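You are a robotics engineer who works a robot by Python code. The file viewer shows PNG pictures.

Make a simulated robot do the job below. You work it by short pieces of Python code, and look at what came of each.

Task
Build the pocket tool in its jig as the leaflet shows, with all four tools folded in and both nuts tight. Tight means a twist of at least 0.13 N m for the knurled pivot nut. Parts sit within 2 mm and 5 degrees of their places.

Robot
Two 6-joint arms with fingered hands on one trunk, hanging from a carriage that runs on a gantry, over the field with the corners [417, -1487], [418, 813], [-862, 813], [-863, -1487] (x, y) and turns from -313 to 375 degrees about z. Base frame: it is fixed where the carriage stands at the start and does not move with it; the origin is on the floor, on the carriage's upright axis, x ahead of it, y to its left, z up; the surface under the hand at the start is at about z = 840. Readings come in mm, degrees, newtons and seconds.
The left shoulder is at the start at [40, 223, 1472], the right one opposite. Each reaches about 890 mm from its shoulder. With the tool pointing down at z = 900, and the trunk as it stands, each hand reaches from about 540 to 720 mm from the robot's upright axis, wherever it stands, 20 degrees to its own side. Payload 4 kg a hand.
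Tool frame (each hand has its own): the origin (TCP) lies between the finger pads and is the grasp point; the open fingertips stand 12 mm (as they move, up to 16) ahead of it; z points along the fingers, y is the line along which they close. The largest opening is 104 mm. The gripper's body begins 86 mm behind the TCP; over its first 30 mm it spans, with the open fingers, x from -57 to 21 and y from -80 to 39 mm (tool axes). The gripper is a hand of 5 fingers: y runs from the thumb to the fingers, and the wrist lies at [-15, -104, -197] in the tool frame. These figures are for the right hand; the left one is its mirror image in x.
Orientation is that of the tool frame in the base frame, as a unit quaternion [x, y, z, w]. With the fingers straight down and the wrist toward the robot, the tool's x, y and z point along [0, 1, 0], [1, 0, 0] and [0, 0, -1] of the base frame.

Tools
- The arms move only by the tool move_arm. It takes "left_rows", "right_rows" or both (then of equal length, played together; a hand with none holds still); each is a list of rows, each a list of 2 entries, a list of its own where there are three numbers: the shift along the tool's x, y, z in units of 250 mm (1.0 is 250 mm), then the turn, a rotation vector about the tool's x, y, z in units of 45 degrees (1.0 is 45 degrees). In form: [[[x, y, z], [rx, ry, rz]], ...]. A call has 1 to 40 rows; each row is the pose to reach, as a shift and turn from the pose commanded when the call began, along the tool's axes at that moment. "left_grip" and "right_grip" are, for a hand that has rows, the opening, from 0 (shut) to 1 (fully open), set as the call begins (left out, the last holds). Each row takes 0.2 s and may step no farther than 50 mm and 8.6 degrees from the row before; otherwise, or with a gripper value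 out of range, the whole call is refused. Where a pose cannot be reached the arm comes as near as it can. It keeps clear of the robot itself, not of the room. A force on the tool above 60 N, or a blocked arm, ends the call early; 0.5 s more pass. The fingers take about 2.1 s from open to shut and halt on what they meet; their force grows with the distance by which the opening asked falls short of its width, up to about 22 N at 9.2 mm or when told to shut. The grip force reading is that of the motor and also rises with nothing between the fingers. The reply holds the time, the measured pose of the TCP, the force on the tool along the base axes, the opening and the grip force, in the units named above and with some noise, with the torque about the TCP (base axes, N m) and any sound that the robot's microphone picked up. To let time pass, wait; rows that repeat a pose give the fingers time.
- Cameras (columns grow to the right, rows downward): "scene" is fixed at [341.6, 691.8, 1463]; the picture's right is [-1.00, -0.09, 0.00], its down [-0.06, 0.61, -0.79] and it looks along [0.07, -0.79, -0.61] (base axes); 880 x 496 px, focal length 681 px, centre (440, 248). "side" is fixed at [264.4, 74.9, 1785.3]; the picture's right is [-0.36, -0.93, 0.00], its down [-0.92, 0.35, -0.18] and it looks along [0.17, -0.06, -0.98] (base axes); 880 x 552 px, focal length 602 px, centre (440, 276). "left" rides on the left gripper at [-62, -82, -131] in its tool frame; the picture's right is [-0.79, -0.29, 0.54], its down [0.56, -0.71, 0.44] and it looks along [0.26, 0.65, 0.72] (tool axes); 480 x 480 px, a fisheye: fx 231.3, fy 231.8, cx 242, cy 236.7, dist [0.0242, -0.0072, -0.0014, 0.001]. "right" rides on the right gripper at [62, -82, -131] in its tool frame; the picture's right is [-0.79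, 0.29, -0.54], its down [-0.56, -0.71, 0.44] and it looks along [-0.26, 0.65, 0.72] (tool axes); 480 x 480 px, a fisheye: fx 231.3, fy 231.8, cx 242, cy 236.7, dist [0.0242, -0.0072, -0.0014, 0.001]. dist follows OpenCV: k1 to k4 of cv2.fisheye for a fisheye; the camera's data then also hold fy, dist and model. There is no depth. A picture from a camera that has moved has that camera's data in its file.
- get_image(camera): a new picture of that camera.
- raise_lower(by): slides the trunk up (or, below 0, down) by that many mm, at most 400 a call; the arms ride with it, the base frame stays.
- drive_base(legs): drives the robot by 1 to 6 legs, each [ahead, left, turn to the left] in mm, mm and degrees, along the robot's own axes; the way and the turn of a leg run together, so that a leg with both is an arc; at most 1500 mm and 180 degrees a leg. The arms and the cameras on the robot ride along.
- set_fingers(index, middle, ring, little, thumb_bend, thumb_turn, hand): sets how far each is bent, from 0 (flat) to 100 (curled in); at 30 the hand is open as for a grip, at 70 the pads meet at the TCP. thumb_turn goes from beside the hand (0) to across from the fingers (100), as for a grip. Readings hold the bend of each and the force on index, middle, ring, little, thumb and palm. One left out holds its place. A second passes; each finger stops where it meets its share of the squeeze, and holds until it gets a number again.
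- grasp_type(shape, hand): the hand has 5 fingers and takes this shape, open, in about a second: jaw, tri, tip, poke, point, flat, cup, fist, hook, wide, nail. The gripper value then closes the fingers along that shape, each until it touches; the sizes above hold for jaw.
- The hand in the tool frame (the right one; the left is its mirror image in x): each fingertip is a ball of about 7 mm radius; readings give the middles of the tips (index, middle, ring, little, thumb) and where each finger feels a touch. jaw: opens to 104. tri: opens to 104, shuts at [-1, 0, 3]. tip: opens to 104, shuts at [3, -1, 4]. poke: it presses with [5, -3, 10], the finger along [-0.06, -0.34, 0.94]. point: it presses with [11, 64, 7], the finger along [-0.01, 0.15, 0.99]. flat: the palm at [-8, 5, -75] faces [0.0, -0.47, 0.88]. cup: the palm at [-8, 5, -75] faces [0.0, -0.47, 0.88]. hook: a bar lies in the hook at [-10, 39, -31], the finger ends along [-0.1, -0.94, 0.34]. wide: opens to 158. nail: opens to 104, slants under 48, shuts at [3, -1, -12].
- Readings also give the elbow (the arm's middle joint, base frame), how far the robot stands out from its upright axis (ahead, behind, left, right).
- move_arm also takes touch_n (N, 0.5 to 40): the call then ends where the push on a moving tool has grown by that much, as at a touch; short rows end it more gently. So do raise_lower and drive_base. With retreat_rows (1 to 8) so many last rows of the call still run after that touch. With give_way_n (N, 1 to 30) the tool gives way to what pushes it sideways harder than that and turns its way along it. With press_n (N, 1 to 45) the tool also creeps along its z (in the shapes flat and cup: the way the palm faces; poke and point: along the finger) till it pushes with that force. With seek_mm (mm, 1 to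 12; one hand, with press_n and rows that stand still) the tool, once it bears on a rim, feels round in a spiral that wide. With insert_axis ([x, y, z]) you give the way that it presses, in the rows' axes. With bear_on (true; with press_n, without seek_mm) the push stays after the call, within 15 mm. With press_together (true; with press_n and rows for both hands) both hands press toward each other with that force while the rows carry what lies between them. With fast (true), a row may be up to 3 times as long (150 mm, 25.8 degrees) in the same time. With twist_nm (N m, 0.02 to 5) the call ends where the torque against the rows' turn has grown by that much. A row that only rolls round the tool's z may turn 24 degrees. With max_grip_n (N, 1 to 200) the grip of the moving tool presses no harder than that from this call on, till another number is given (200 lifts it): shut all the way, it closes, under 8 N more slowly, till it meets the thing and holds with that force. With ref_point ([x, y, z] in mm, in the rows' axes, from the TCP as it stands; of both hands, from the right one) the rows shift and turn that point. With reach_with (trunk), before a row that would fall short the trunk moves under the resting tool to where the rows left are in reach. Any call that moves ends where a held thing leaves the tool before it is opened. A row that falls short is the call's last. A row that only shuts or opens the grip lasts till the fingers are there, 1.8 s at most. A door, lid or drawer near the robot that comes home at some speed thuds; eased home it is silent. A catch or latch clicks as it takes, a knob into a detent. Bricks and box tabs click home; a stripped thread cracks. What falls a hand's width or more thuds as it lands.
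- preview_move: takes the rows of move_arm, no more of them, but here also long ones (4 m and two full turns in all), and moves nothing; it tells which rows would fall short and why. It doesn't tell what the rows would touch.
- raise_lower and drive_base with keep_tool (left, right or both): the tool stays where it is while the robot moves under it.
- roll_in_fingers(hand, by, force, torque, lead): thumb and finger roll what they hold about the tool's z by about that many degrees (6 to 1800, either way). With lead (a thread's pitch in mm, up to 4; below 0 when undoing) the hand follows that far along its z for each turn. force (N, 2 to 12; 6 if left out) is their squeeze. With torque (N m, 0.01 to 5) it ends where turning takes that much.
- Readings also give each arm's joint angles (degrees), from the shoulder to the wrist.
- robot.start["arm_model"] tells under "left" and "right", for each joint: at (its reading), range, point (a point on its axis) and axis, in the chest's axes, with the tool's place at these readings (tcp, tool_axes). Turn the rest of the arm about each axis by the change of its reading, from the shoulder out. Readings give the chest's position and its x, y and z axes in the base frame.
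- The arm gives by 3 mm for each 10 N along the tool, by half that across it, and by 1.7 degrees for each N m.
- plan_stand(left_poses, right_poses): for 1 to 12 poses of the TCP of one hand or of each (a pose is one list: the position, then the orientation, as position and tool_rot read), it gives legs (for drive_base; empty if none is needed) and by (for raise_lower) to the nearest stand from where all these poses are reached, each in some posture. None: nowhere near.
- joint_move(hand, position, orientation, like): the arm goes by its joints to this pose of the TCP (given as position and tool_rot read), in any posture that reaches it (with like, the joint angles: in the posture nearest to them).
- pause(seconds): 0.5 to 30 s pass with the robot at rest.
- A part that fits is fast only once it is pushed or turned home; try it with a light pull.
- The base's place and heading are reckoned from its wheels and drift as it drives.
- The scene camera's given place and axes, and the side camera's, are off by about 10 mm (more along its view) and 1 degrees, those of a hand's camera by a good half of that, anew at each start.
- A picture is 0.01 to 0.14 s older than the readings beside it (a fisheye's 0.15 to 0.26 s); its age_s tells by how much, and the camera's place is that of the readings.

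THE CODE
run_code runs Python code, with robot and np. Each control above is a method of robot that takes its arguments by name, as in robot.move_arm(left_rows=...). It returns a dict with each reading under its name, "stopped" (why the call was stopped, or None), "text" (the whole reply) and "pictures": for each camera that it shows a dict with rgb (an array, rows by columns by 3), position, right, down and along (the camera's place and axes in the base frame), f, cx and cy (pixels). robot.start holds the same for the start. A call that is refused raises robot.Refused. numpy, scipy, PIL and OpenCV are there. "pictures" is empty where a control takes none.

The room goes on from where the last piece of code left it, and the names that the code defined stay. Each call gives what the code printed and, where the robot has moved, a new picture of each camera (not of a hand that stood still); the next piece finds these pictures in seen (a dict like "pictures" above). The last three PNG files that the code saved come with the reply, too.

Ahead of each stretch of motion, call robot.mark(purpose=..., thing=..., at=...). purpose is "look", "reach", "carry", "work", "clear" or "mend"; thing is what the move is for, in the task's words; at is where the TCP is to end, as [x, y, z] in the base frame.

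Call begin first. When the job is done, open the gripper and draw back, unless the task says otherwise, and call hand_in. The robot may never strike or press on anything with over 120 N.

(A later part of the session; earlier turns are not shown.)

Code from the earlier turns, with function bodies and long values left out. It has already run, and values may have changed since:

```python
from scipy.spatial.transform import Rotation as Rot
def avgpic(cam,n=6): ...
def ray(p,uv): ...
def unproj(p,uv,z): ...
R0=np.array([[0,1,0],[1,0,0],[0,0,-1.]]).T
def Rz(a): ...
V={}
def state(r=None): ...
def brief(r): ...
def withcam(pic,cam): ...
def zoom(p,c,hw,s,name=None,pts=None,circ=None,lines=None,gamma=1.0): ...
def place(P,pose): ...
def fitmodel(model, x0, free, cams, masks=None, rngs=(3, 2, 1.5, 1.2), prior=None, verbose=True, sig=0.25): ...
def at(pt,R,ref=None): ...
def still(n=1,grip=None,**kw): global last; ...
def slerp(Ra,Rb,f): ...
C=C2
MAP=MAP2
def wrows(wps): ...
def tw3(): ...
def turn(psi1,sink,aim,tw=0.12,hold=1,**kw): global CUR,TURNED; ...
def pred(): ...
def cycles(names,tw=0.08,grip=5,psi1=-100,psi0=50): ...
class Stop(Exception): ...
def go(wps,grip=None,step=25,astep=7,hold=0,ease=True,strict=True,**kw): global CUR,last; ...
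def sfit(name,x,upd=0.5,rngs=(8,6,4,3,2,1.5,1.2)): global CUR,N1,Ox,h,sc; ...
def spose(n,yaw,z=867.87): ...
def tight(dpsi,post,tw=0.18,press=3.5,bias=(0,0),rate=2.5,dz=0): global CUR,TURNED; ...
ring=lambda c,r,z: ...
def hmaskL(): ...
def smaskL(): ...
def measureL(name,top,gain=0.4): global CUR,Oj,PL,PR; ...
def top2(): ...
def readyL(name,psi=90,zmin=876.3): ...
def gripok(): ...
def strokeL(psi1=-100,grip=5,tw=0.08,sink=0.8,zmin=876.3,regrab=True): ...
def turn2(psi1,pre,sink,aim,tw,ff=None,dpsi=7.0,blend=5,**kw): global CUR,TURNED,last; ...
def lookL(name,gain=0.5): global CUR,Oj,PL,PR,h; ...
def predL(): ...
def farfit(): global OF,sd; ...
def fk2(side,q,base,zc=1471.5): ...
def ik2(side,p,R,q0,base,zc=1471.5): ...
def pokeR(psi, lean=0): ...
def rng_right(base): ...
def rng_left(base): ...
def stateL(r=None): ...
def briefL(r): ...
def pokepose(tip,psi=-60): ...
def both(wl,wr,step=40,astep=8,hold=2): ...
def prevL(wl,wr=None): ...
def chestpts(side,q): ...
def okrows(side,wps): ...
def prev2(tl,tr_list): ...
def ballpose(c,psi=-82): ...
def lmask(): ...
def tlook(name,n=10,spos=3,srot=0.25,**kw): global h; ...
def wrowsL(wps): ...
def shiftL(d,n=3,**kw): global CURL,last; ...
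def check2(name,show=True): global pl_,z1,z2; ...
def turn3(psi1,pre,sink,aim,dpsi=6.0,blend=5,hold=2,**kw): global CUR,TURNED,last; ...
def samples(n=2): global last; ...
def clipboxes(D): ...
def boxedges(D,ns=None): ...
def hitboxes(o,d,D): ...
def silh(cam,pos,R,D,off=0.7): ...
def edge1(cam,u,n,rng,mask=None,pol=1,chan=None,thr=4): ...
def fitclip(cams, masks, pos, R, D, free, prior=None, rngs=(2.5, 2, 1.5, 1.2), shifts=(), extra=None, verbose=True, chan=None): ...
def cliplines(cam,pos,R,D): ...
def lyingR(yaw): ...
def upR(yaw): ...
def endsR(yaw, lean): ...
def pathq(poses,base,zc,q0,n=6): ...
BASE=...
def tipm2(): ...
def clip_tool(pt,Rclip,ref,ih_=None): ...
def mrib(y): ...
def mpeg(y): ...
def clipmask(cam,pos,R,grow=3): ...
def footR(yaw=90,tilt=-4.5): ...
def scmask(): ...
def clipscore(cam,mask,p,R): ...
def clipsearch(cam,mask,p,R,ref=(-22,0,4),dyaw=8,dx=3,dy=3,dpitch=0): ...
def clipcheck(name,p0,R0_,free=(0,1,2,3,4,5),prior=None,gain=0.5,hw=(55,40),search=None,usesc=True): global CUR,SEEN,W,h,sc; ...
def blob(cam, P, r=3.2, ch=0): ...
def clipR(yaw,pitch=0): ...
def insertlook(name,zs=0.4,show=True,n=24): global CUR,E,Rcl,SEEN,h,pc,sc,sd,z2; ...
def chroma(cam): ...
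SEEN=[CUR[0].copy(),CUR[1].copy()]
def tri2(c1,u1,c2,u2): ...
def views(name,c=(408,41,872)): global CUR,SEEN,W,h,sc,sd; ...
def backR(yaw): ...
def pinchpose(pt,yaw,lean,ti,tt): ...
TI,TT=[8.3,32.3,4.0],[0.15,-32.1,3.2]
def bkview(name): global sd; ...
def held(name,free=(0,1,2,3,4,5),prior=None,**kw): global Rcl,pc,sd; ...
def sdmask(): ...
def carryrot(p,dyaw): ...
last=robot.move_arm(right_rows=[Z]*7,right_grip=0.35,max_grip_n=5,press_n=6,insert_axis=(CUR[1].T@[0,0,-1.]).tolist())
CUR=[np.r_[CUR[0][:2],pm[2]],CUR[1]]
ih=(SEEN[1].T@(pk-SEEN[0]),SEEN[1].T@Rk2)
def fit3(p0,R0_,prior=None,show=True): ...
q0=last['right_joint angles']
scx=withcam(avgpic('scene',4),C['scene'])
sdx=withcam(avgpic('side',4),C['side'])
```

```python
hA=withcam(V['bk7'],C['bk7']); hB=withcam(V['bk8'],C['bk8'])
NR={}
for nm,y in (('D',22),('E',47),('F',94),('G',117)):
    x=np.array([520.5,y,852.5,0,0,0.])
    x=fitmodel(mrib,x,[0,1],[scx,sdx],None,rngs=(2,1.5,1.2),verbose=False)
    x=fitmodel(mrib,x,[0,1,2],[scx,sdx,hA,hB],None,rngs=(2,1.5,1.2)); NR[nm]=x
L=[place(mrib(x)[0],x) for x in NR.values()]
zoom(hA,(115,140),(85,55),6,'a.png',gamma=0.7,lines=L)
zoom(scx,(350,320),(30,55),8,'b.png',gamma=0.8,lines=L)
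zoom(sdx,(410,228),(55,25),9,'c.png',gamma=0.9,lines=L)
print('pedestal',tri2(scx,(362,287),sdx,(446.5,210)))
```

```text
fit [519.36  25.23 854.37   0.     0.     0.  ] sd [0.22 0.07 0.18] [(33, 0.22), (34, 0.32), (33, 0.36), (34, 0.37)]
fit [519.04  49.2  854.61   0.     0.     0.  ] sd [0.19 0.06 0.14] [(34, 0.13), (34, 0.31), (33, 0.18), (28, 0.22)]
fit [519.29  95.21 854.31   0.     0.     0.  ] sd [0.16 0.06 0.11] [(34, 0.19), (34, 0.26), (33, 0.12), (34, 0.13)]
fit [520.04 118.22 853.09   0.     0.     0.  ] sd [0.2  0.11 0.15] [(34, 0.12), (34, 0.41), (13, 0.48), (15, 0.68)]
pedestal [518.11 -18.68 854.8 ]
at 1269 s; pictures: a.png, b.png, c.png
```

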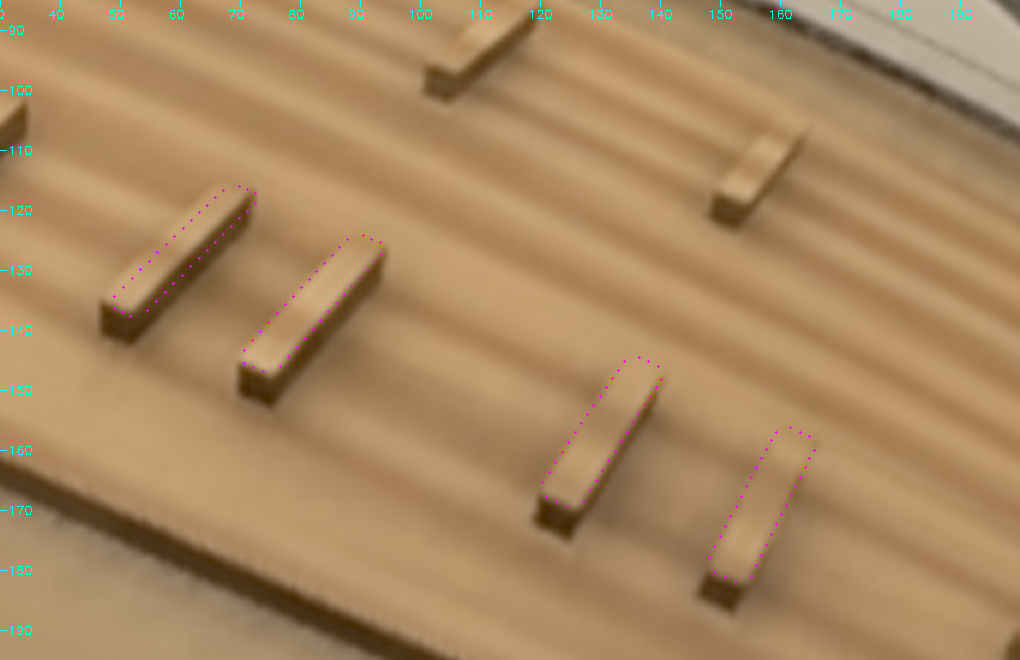

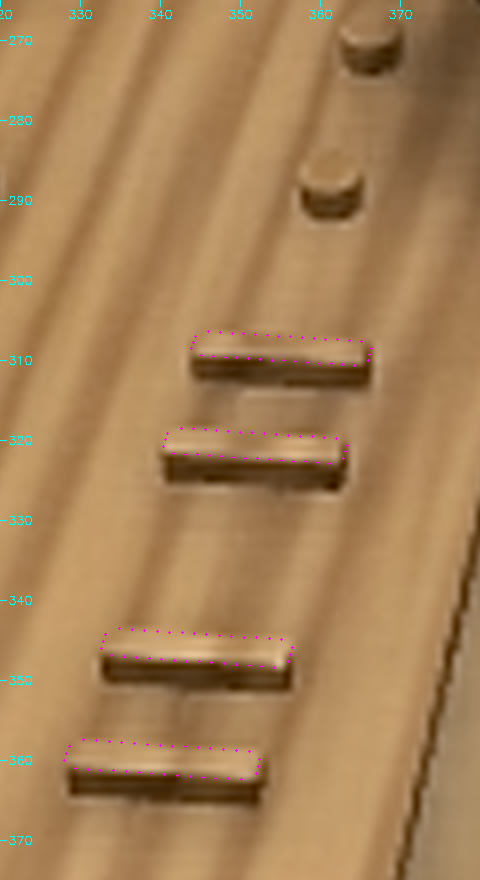

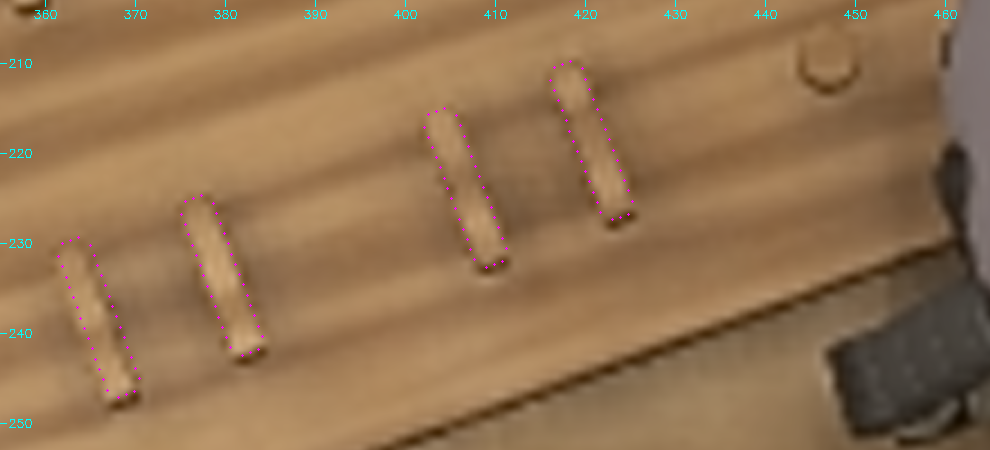

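```python
for nm in 'DEF': MAP['rib'+nm]=(mrib,np.r_[NR[nm][:2],854.3,0,0,0])
tgt=clip_tool([513,37.2,854.3+7.7+6],backR(90),np.zeros(3))
wps=[(CUR[0]+[3,2,16],CUR[1]),(tgt[0]+[-12,-20,8],slerp(CUR[1],tgt[1],0.8)),tgt]
print(robot.preview_move(right_rows=wrows(wps))['text'])
robot.mark(purpose='carry',thing='clip',at=np.round(tgt[0]-[0,0,6]).tolist())
go(wps,step=14,hold=0,strict=False); print(last.get('right_touch'))
p_,R_=held('bk13')
```

```text
every row is in reach
right fingertips at the last pose, as now bent (base frame): [[511.0, 70.0, 866.0], [526.0, 34.0, 913.0], [543.0, 29.0, 921.0], [558.0, 25.0, 926.0], [513.0, 5.0, 866.0]]
t 1271.4 pos [516.4  39.7 857.5] rpy [ 0.24 -0.1  83.46] F [-0.5, -0.2, 0.3]  T [-0.01, -0.03, -0.02] w 52.9 gf 4.8 ff [3.9, 0.0, 0.1, 0.0, 3.8, 0.0] stopped None
   tips [9.4, 31.0, -7.9] [2.3, -33.4, -8.2] q [10.0, 12.0, 0.0, 75.4, 49.1, -85.4, -90.7]
   >> right joints allow a turn about the tool's z of: [140.0, -90.0]
[[8.1, 25.8, -8.3], None, None, None, [1.5, -26.1, -7.5]]
loc d [ 2.07  0.35 -1.6  -0.1   0.29 -0.24] sd [0.22 0.19 0.11] n 492 med 0.24 tool [516.87  38.84 857.96] [ 0.49  0.08 83.47]
   seen - expected [-1.33  2.28 -1.3 ] [-0.46  0.58 -0.16]
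clip [511.73  38.3  867.57   0.95   6.56   0.52  26.9    9.7   11.2    7.7    2.  ] sd [0.43 0.45 0.76 0.86 1.54 0.61] [(57, 0.21)]
tips in clip frame [[33.4, 0.0, 2.3], [-31.4, -0.9, 0.9]] pins [[512.25, 16.25, 870.17], [511.89, 60.25, 870.93]] h axis [-0.11  0.02 -0.99] yaw 90.46425380229249
at 1271 s; pictures: scene, right, side, a.png, b.png, c.png
```

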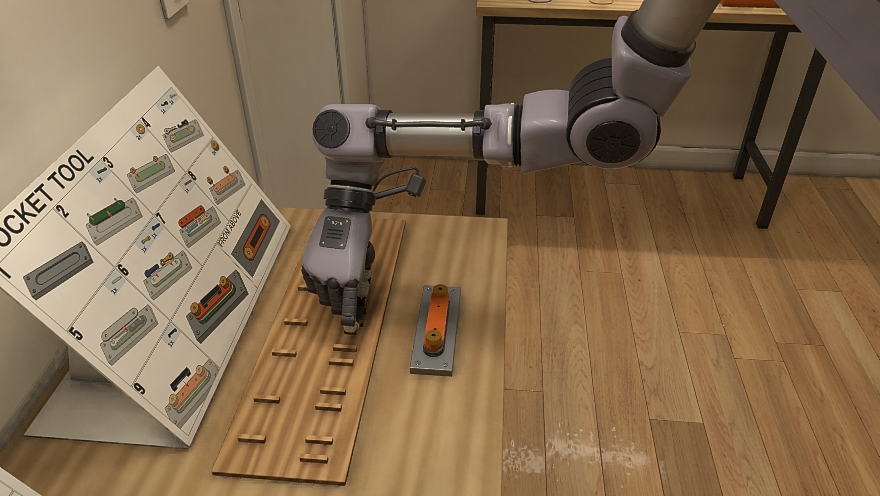

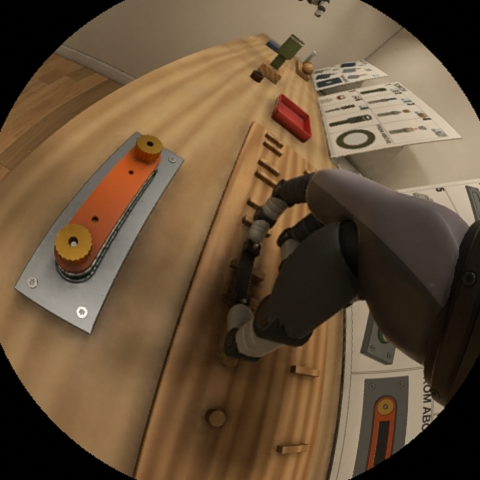

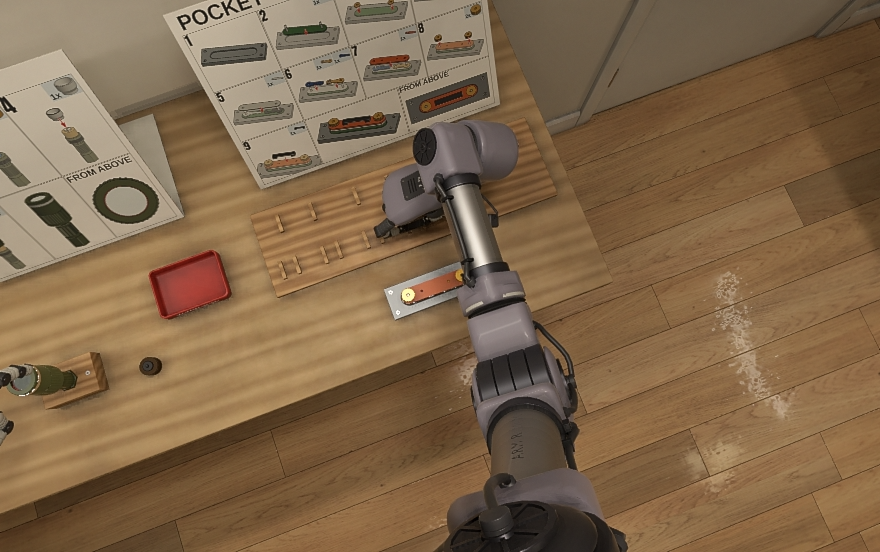

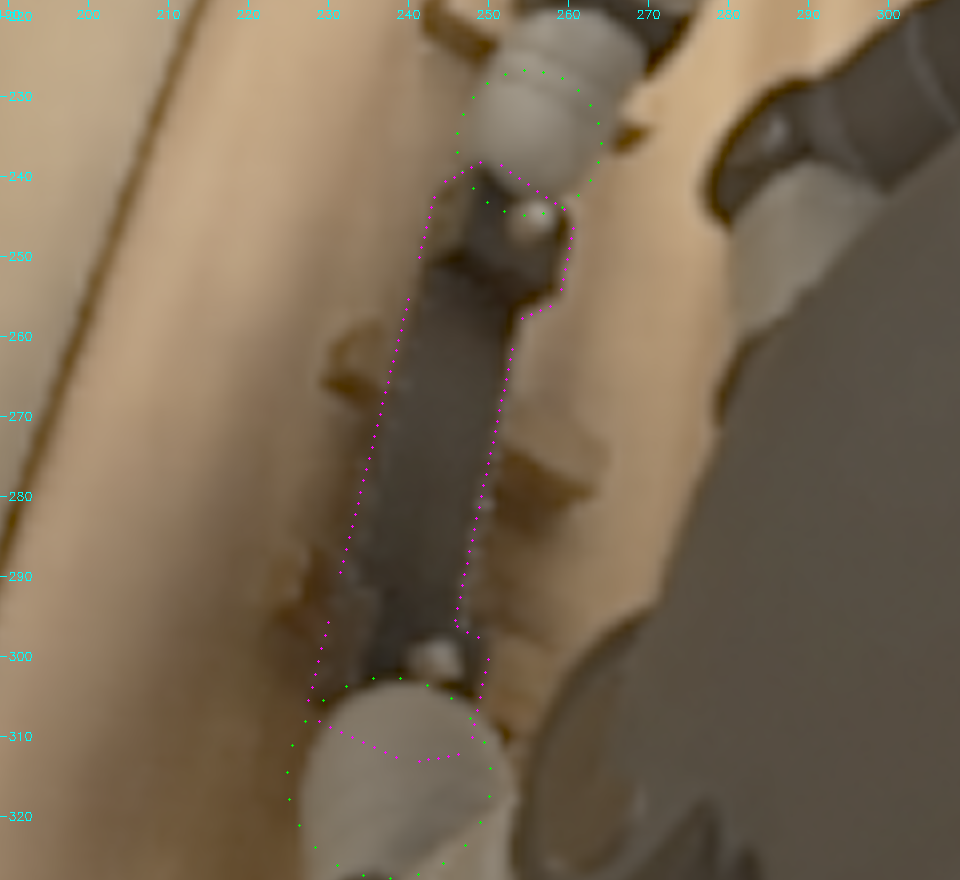

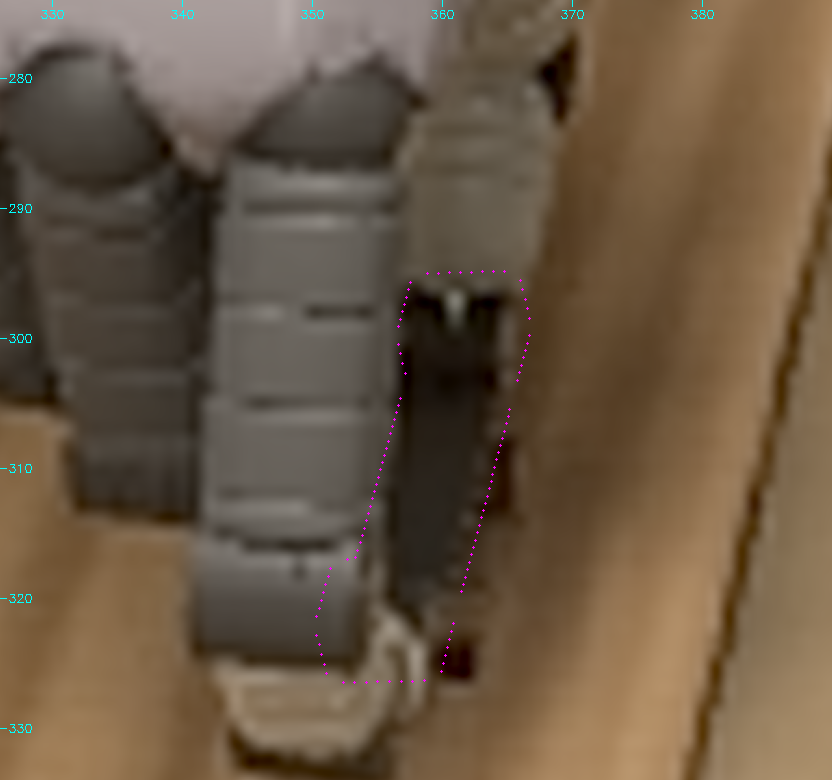

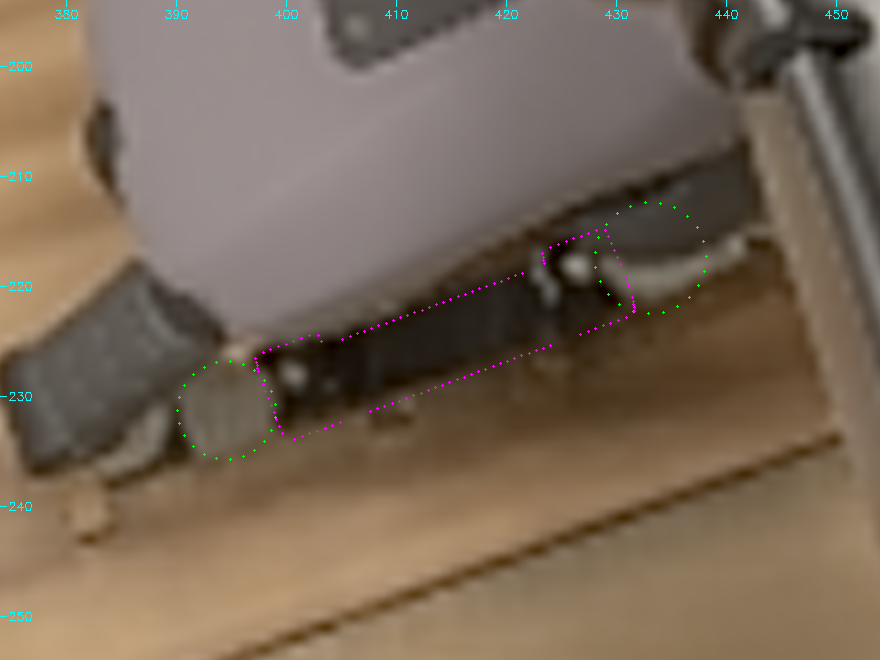

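```python
p0=state()[0]
last=robot.raise_lower(by=-40,keep_tool='right'); brief(last); print(last['chest position'],last['left_position'],last.get('right_touch'))
p_,R_=held('bk14')
```

```text
t 1272.6 pos [516.   39.7 857.8] rpy [ 0.24 -0.1  83.46] F [0.8, 0.2, 0.1]  T [-0.01, -0.02, 0.02] w 52.9 gf 4.7 ff [3.9, 0.1, 0.1, 0.0, 4.0, 0.0] stopped None
   tips [9.4, 31.0, -7.9] [2.3, -33.4, -8.2] q [8.1, 13.5, 0.0, 84.8, 50.3, -90.1, -84.9]
[99.8, 309.3, 1432.9] [426.4, 578.7, 999.0] [[7.9, 27.0, -7.9], None, None, None, [1.0, -27.3, -7.9]]
loc d [ 2.59  0.89 -1.04 -0.03  0.29 -0.19] sd [0.22 0.19 0.11] n 491 med 0.24 tool [517.45  38.59 857.88] [ 0.4   0.18 83.46]
   seen - expected [ 0.25  0.32 -0.4 ] [-0.22  0.07 -0.06]
clip [512.54  39.5  866.71   0.31   3.83   0.16  26.9    9.7   11.2    7.7    2.  ] sd [0.44 0.46 0.75 0.81 1.48 0.54] [(57, 0.19)]
tips in clip frame [[32.0, -0.6, 1.0], [-32.8, -1.0, 0.6]] pins [[512.79, 17.5, 869.71], [512.74, 61.51, 869.69]] h axis [-0.07 -0.   -1.  ] yaw 90.05596254497989
at 1273 s; pictures: scene, left, side, a.png, b.png, c.png
```

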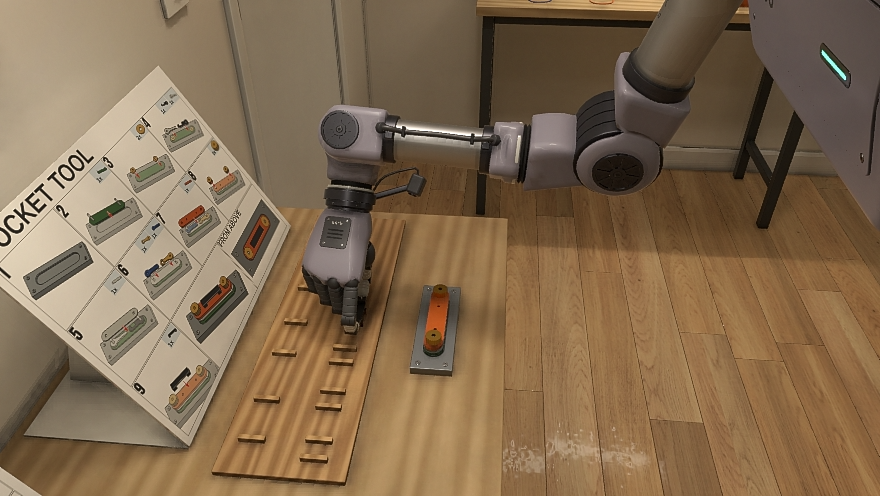

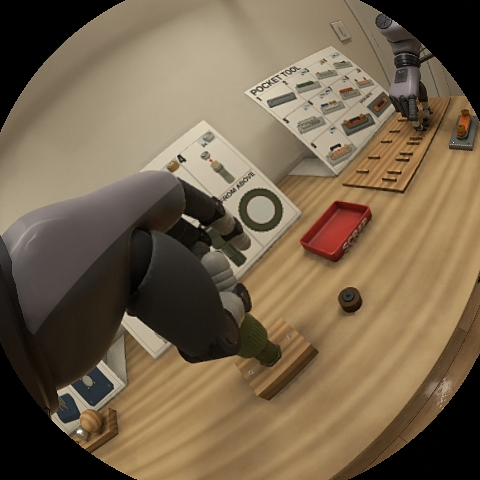

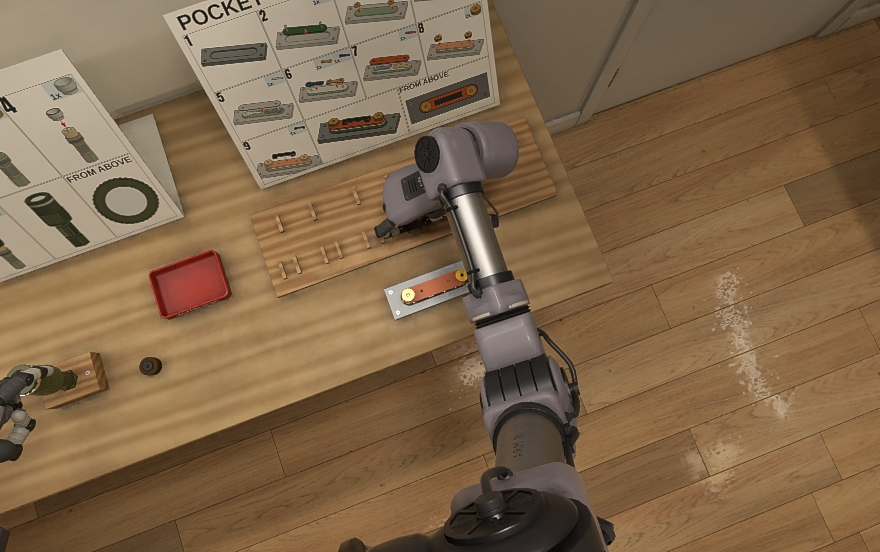

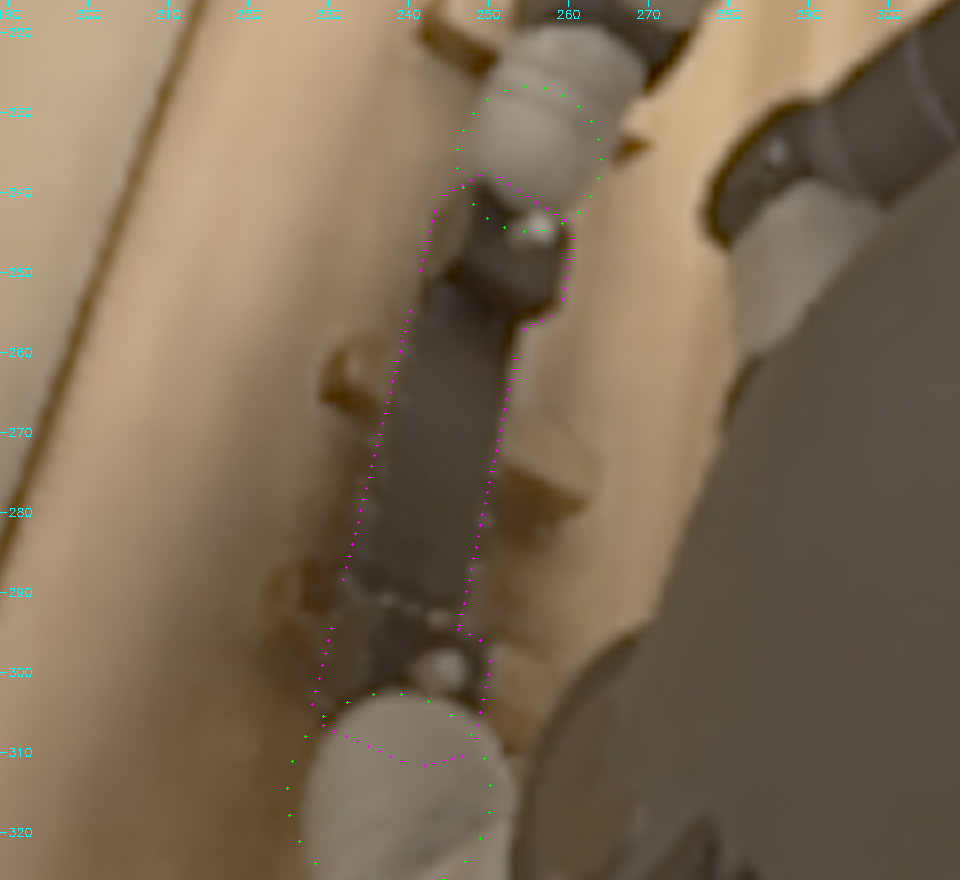

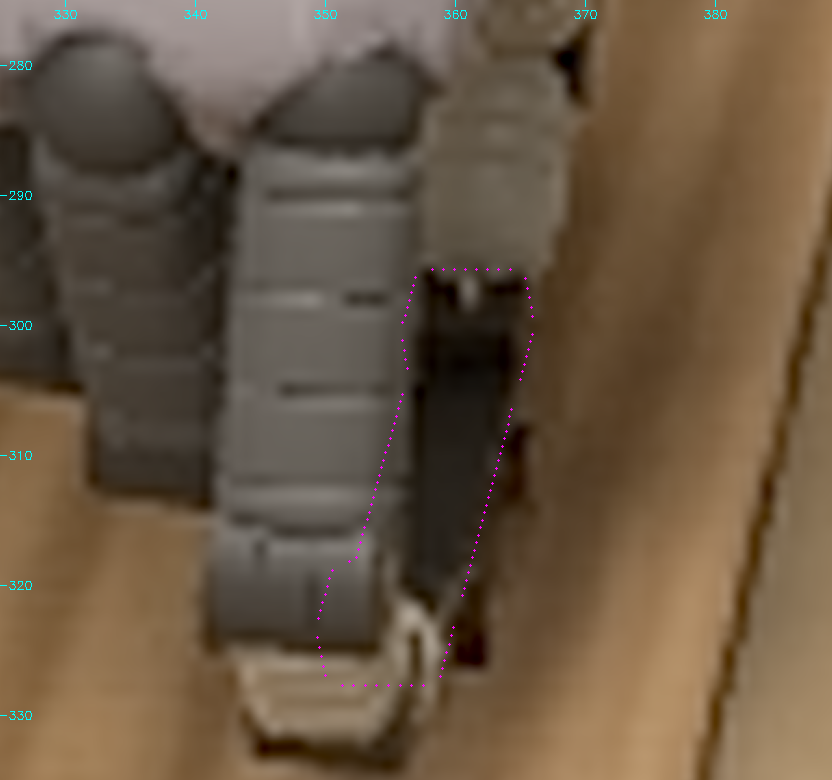

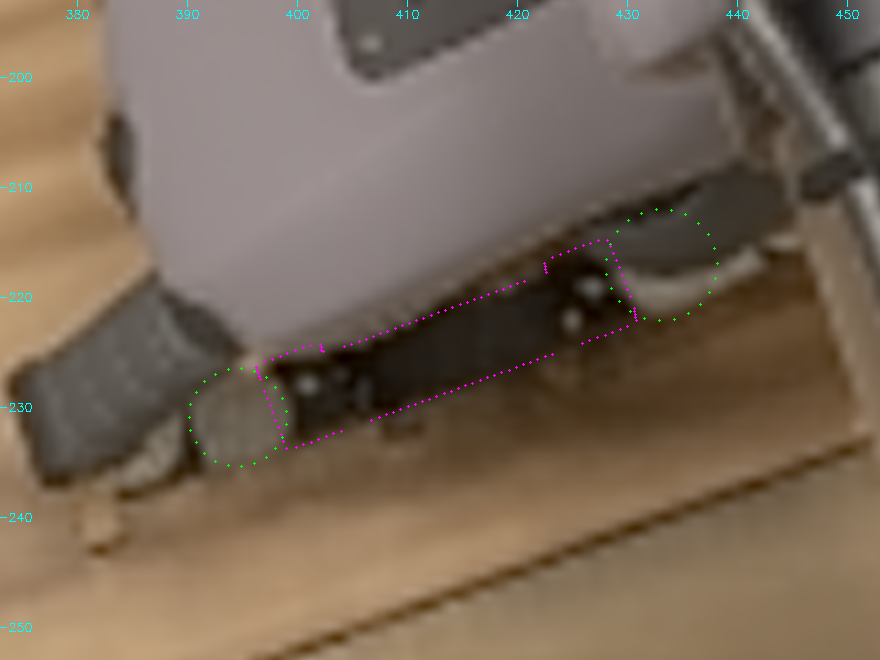

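```python
print(last['left_ft_force'],last['left_finger forces'])
go([(CUR[0]+[3,-1,-2.5],CUR[1]),(CUR[0]+[3.5,-1.2,-5.6],CUR[1])],step=2,hold=2,touch_n=2,strict=False); print(last.get('right_touch'))
p_,R_=held('bk15')
```

```text
[-0.1, 0.2, 0.7] [0.0, 0.0, 0.1, 0.1, 0.0, 0.0]
t 1274.5 pos [520.8  37.1 853.7] rpy [ 0.24 -0.1  83.46] F [-0.7, 0.2, 1.1] [0.08, 0.01, 1.67] T [-0.02, 0.02, 0.05] w 52.8 gf 5.2 ff [4.2, 0.0, 0.1, 0.0, 4.1, 0.0] stopped stopped in row 7 (right hand): the force on the tool changed by as much as was asked; the commanded pose now lies on the row's line, as far along as the tool got
   tips [9.0, 32.2, -7.4] [1.1, -32.6, -9.6] q [9.0, 13.3, 0.0, 82.8, 50.2, -89.6, -85.8]
   >> right joints allow a turn about the tool's z of: [130.0, -90.0]
   >> stopped in row 7 (right hand): the force on the tool changed by as much as was asked; the commanded pose now lies on the row's line, as far along as the tool got
[[7.7, 26.9, -7.8], None, None, None, [1.1, -26.3, -8.7]]
loc d [-1.67  1.58  0.91 -0.23 -0.2   0.2 ] sd [0.21 0.23 0.13] n 413 med 0.20 tool [519.78  36.82 851.96] [-0.07 -0.2  83.58]
   seen - expected [-2.62  0.32 -1.44] [ 0.07 -0.32  0.12]
clip [518.63  36.94 862.61  -0.38  -5.24   0.96  26.9    9.7   11.2    7.7    2.  ] sd [0.65 0.93 0.83 1.7  3.06 1.13] [(17, 0.8)]
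tips in clip frame [[33.9, -3.9, 2.4], [-31.4, -4.0, 1.2]] pins [[518.66, 14.98, 865.87], [518.08, 58.97, 865.32]] h axis [ 0.09 -0.01 -1.  ] yaw 90.75180597479162
at 1274 s; pictures: scene, right, side, a.png, b.png, c.png
```

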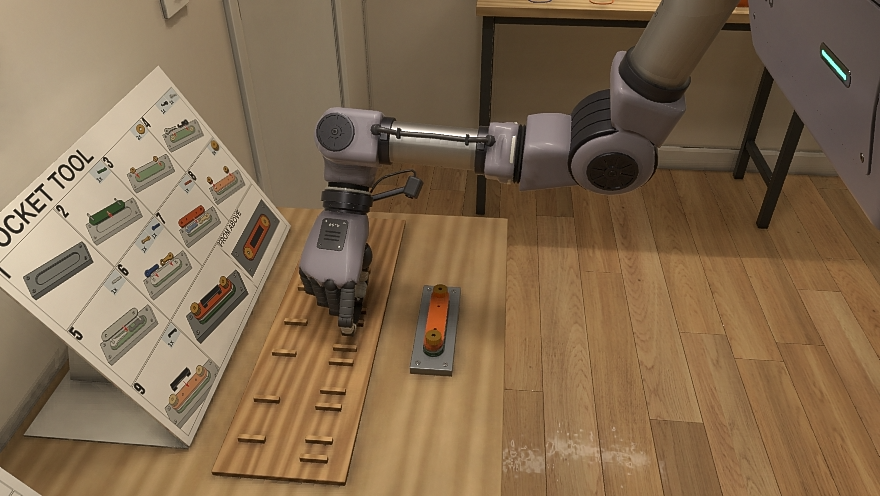

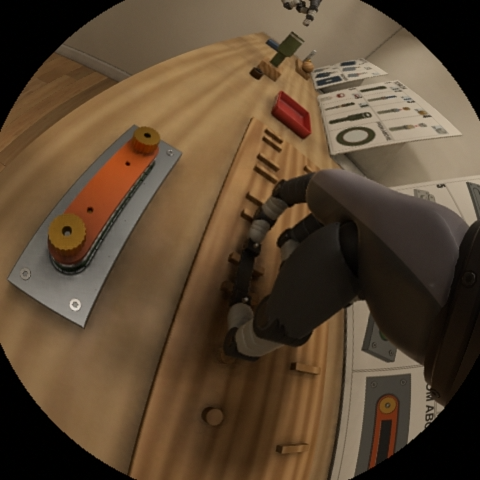

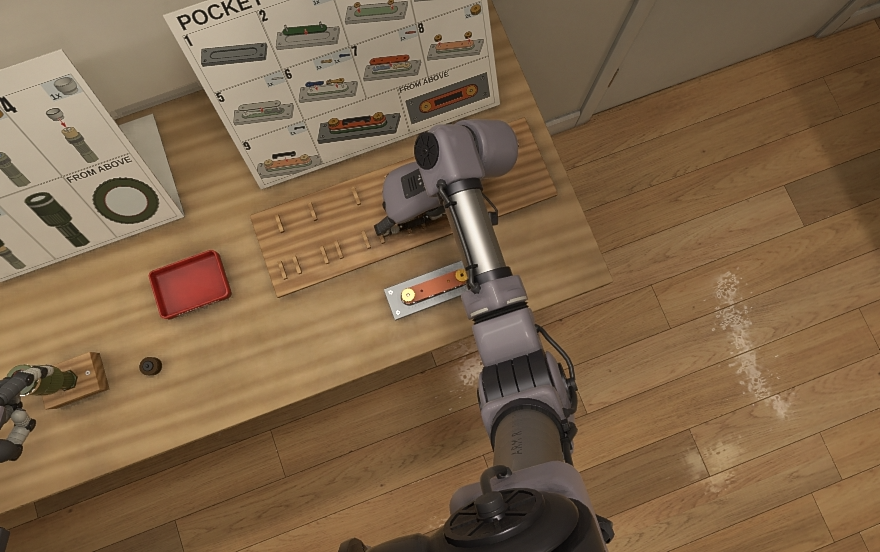

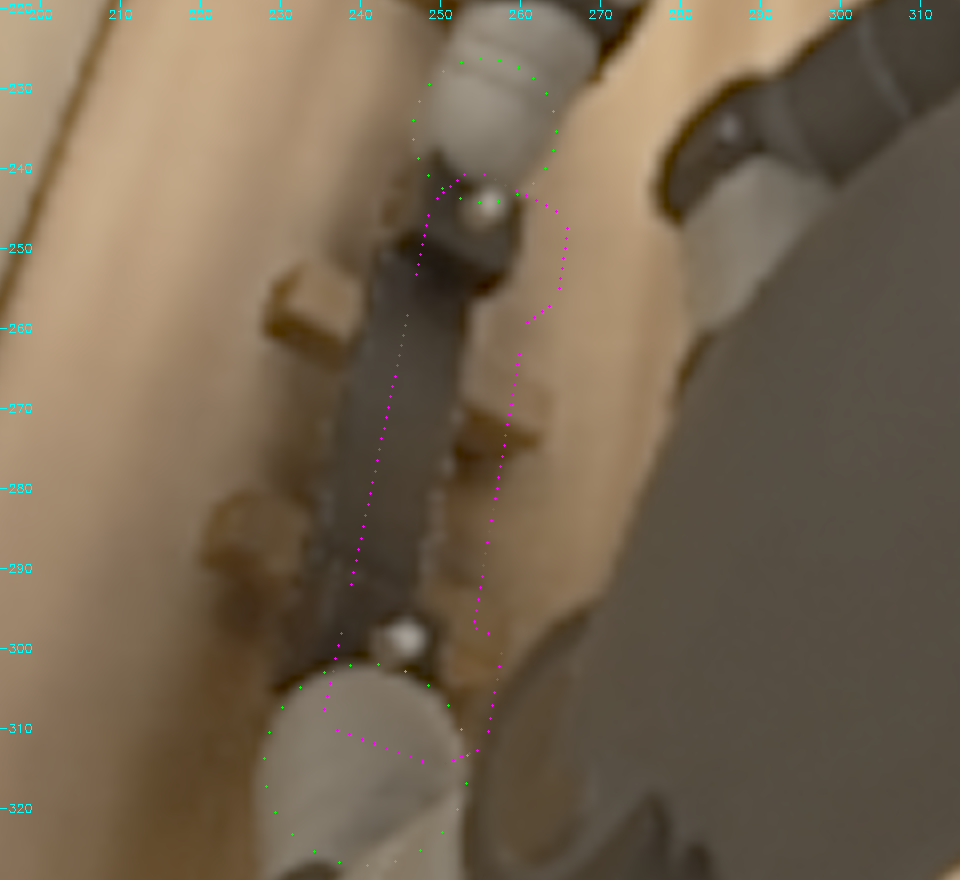

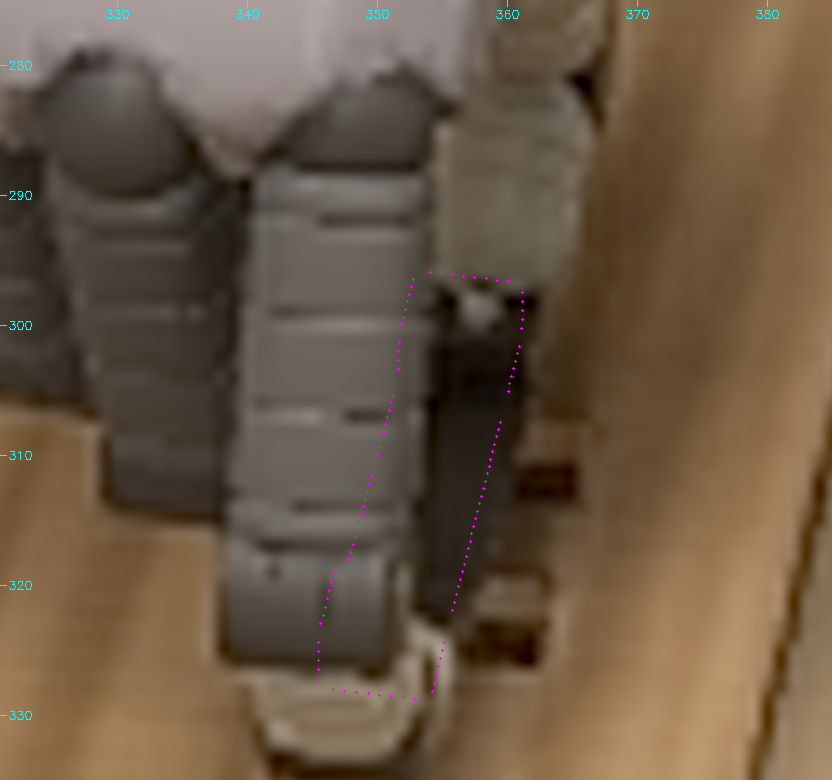

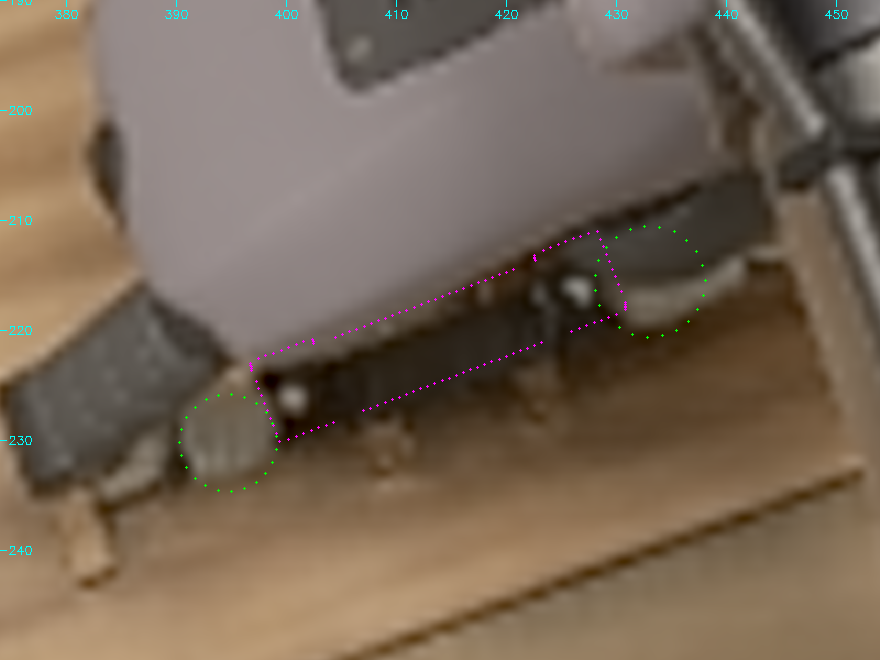

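```python
CUR=[SEEN[0]+[0.5,0,0.6],CUR[1]]
pk,Rk2=CUR[0]+CUR[1]@ih[0],CUR[1]@ih[1]; print(pk,Rk2[:,0],Rk2[:,2])
NI,NT=np.array([9.2,32.5,-7.8]),np.array([1.0,-32.0,-8.7])
P=CUR[0]+CUR[1]@((NI+NT)/2); ax=CUR[1]@(NI-NT); ax[2]=0; ax/=np.linalg.norm(ax); print(P,ax)
def about(deg,d): 
    Q=Rot.from_rotvec(ax*np.radians(deg)).as_matrix(); return (P+np.array(d)+Q@(CUR[0]-P),Q@CUR[1])
wps=[about(9,[0,0,1.0]),about(18,[0,0,0.5]),about(26,[0,0,-0.3])]
print(robot.preview_move(right_rows=wrows(wps))['text'])
robot.mark(purpose='reach',thing='clip',at=np.round(wps[-1][0]).tolist())
still(1,grip=58.5/104)
go(wps,astep=4.5,hold=0,touch_n=2.5,strict=False); print(last.get('right_touch'))
pk[2]=861.6; Rk2=backR(90)
p_,R_=bkview('bk16')
```

```text
[515.09  37.51 861.3 ] [ 0.  1. -0.] [-0. -0. -1.]
[515.24  37.62 860.81] [-0.01  1.    0.  ]
every row is in reach
right fingertips at the last pose, as now bent (base frame): [[515.0, 70.0, 861.0], [550.0, 33.0, 899.0], [568.0, 30.0, 898.0], [583.0, 25.0, 896.0], [516.0, 5.0, 863.0]]
t 1275.6 pos [520.8  37.  853.3] rpy [ 0.24 -0.1  83.46] F [-0.8, -0.2, 1.1] [-0.04, 0.01, 0.63] T [-0.02, 0.01, 0.04] w 58.2 gf 0.0 ff [0.0, 0.1, 0.0, 0.1, 0.1, 0.0] stopped None
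   tips [8.4, 33.9, -5.3] [0.4, -35.9, -5.8] q [9.0, 13.3, 0.0, 82.8, 50.1, -89.5, -85.9]
   >> right joints allow a turn about the tool's z of: [130.0, -90.0]
   touch None
t 1277.6 pos [516.8  38.3 852. ] rpy [25.76  3.16 83.9 ] F [0.7, 0.2, 0.3]  T [-0.01, 0.02, 0.01] w 58.3 gf 0.1 ff [0.0, 0.0, 0.0, 0.0, 0.0, 0.0] stopped None
   tips [8.4, 33.9, -5.3] [0.1, -37.5, -5.8] q [28.4, 9.3, 0.0, 50.8, 42.9, -102.6, -81.2]
   >> right joints allow a turn about the tool's z of: [130.0, -10.0]
None
loc d [ 1.37 -0.54  0.51  0.11  0.35  0.08] sd [0.25 0.24 0.12] n 465 med 0.23 tool [516.73  37.45 850.94] [25.97  3.33 84.31]
   seen - expected [0.57 0.69 0.05] [-0.3   0.19  0.1 ]
clip [515.21  37.7  861.6    0.     0.    -0.28  26.9    9.7   11.2    7.7    2.  ] sd [0.05 0.78 0.22] [(71, 0.22)]
tips in clip frame [[35.4, -0.4, 4.3], [-36.5, 0.6, 3.3]] pins [[515.1, 15.7, 864.6], [515.31, 59.7, 864.6]] h axis [ 0.  0. -1.] yaw 89.72213349847605
[[515.03  73.13 857.34]
 [515.58   1.25 858.3 ]] [[ 35.63  -0.06   4.26]
 [-36.26   0.49   3.3 ]]
at 1278 s; pictures: scene, right, side, a.png, c.png, b.png
```

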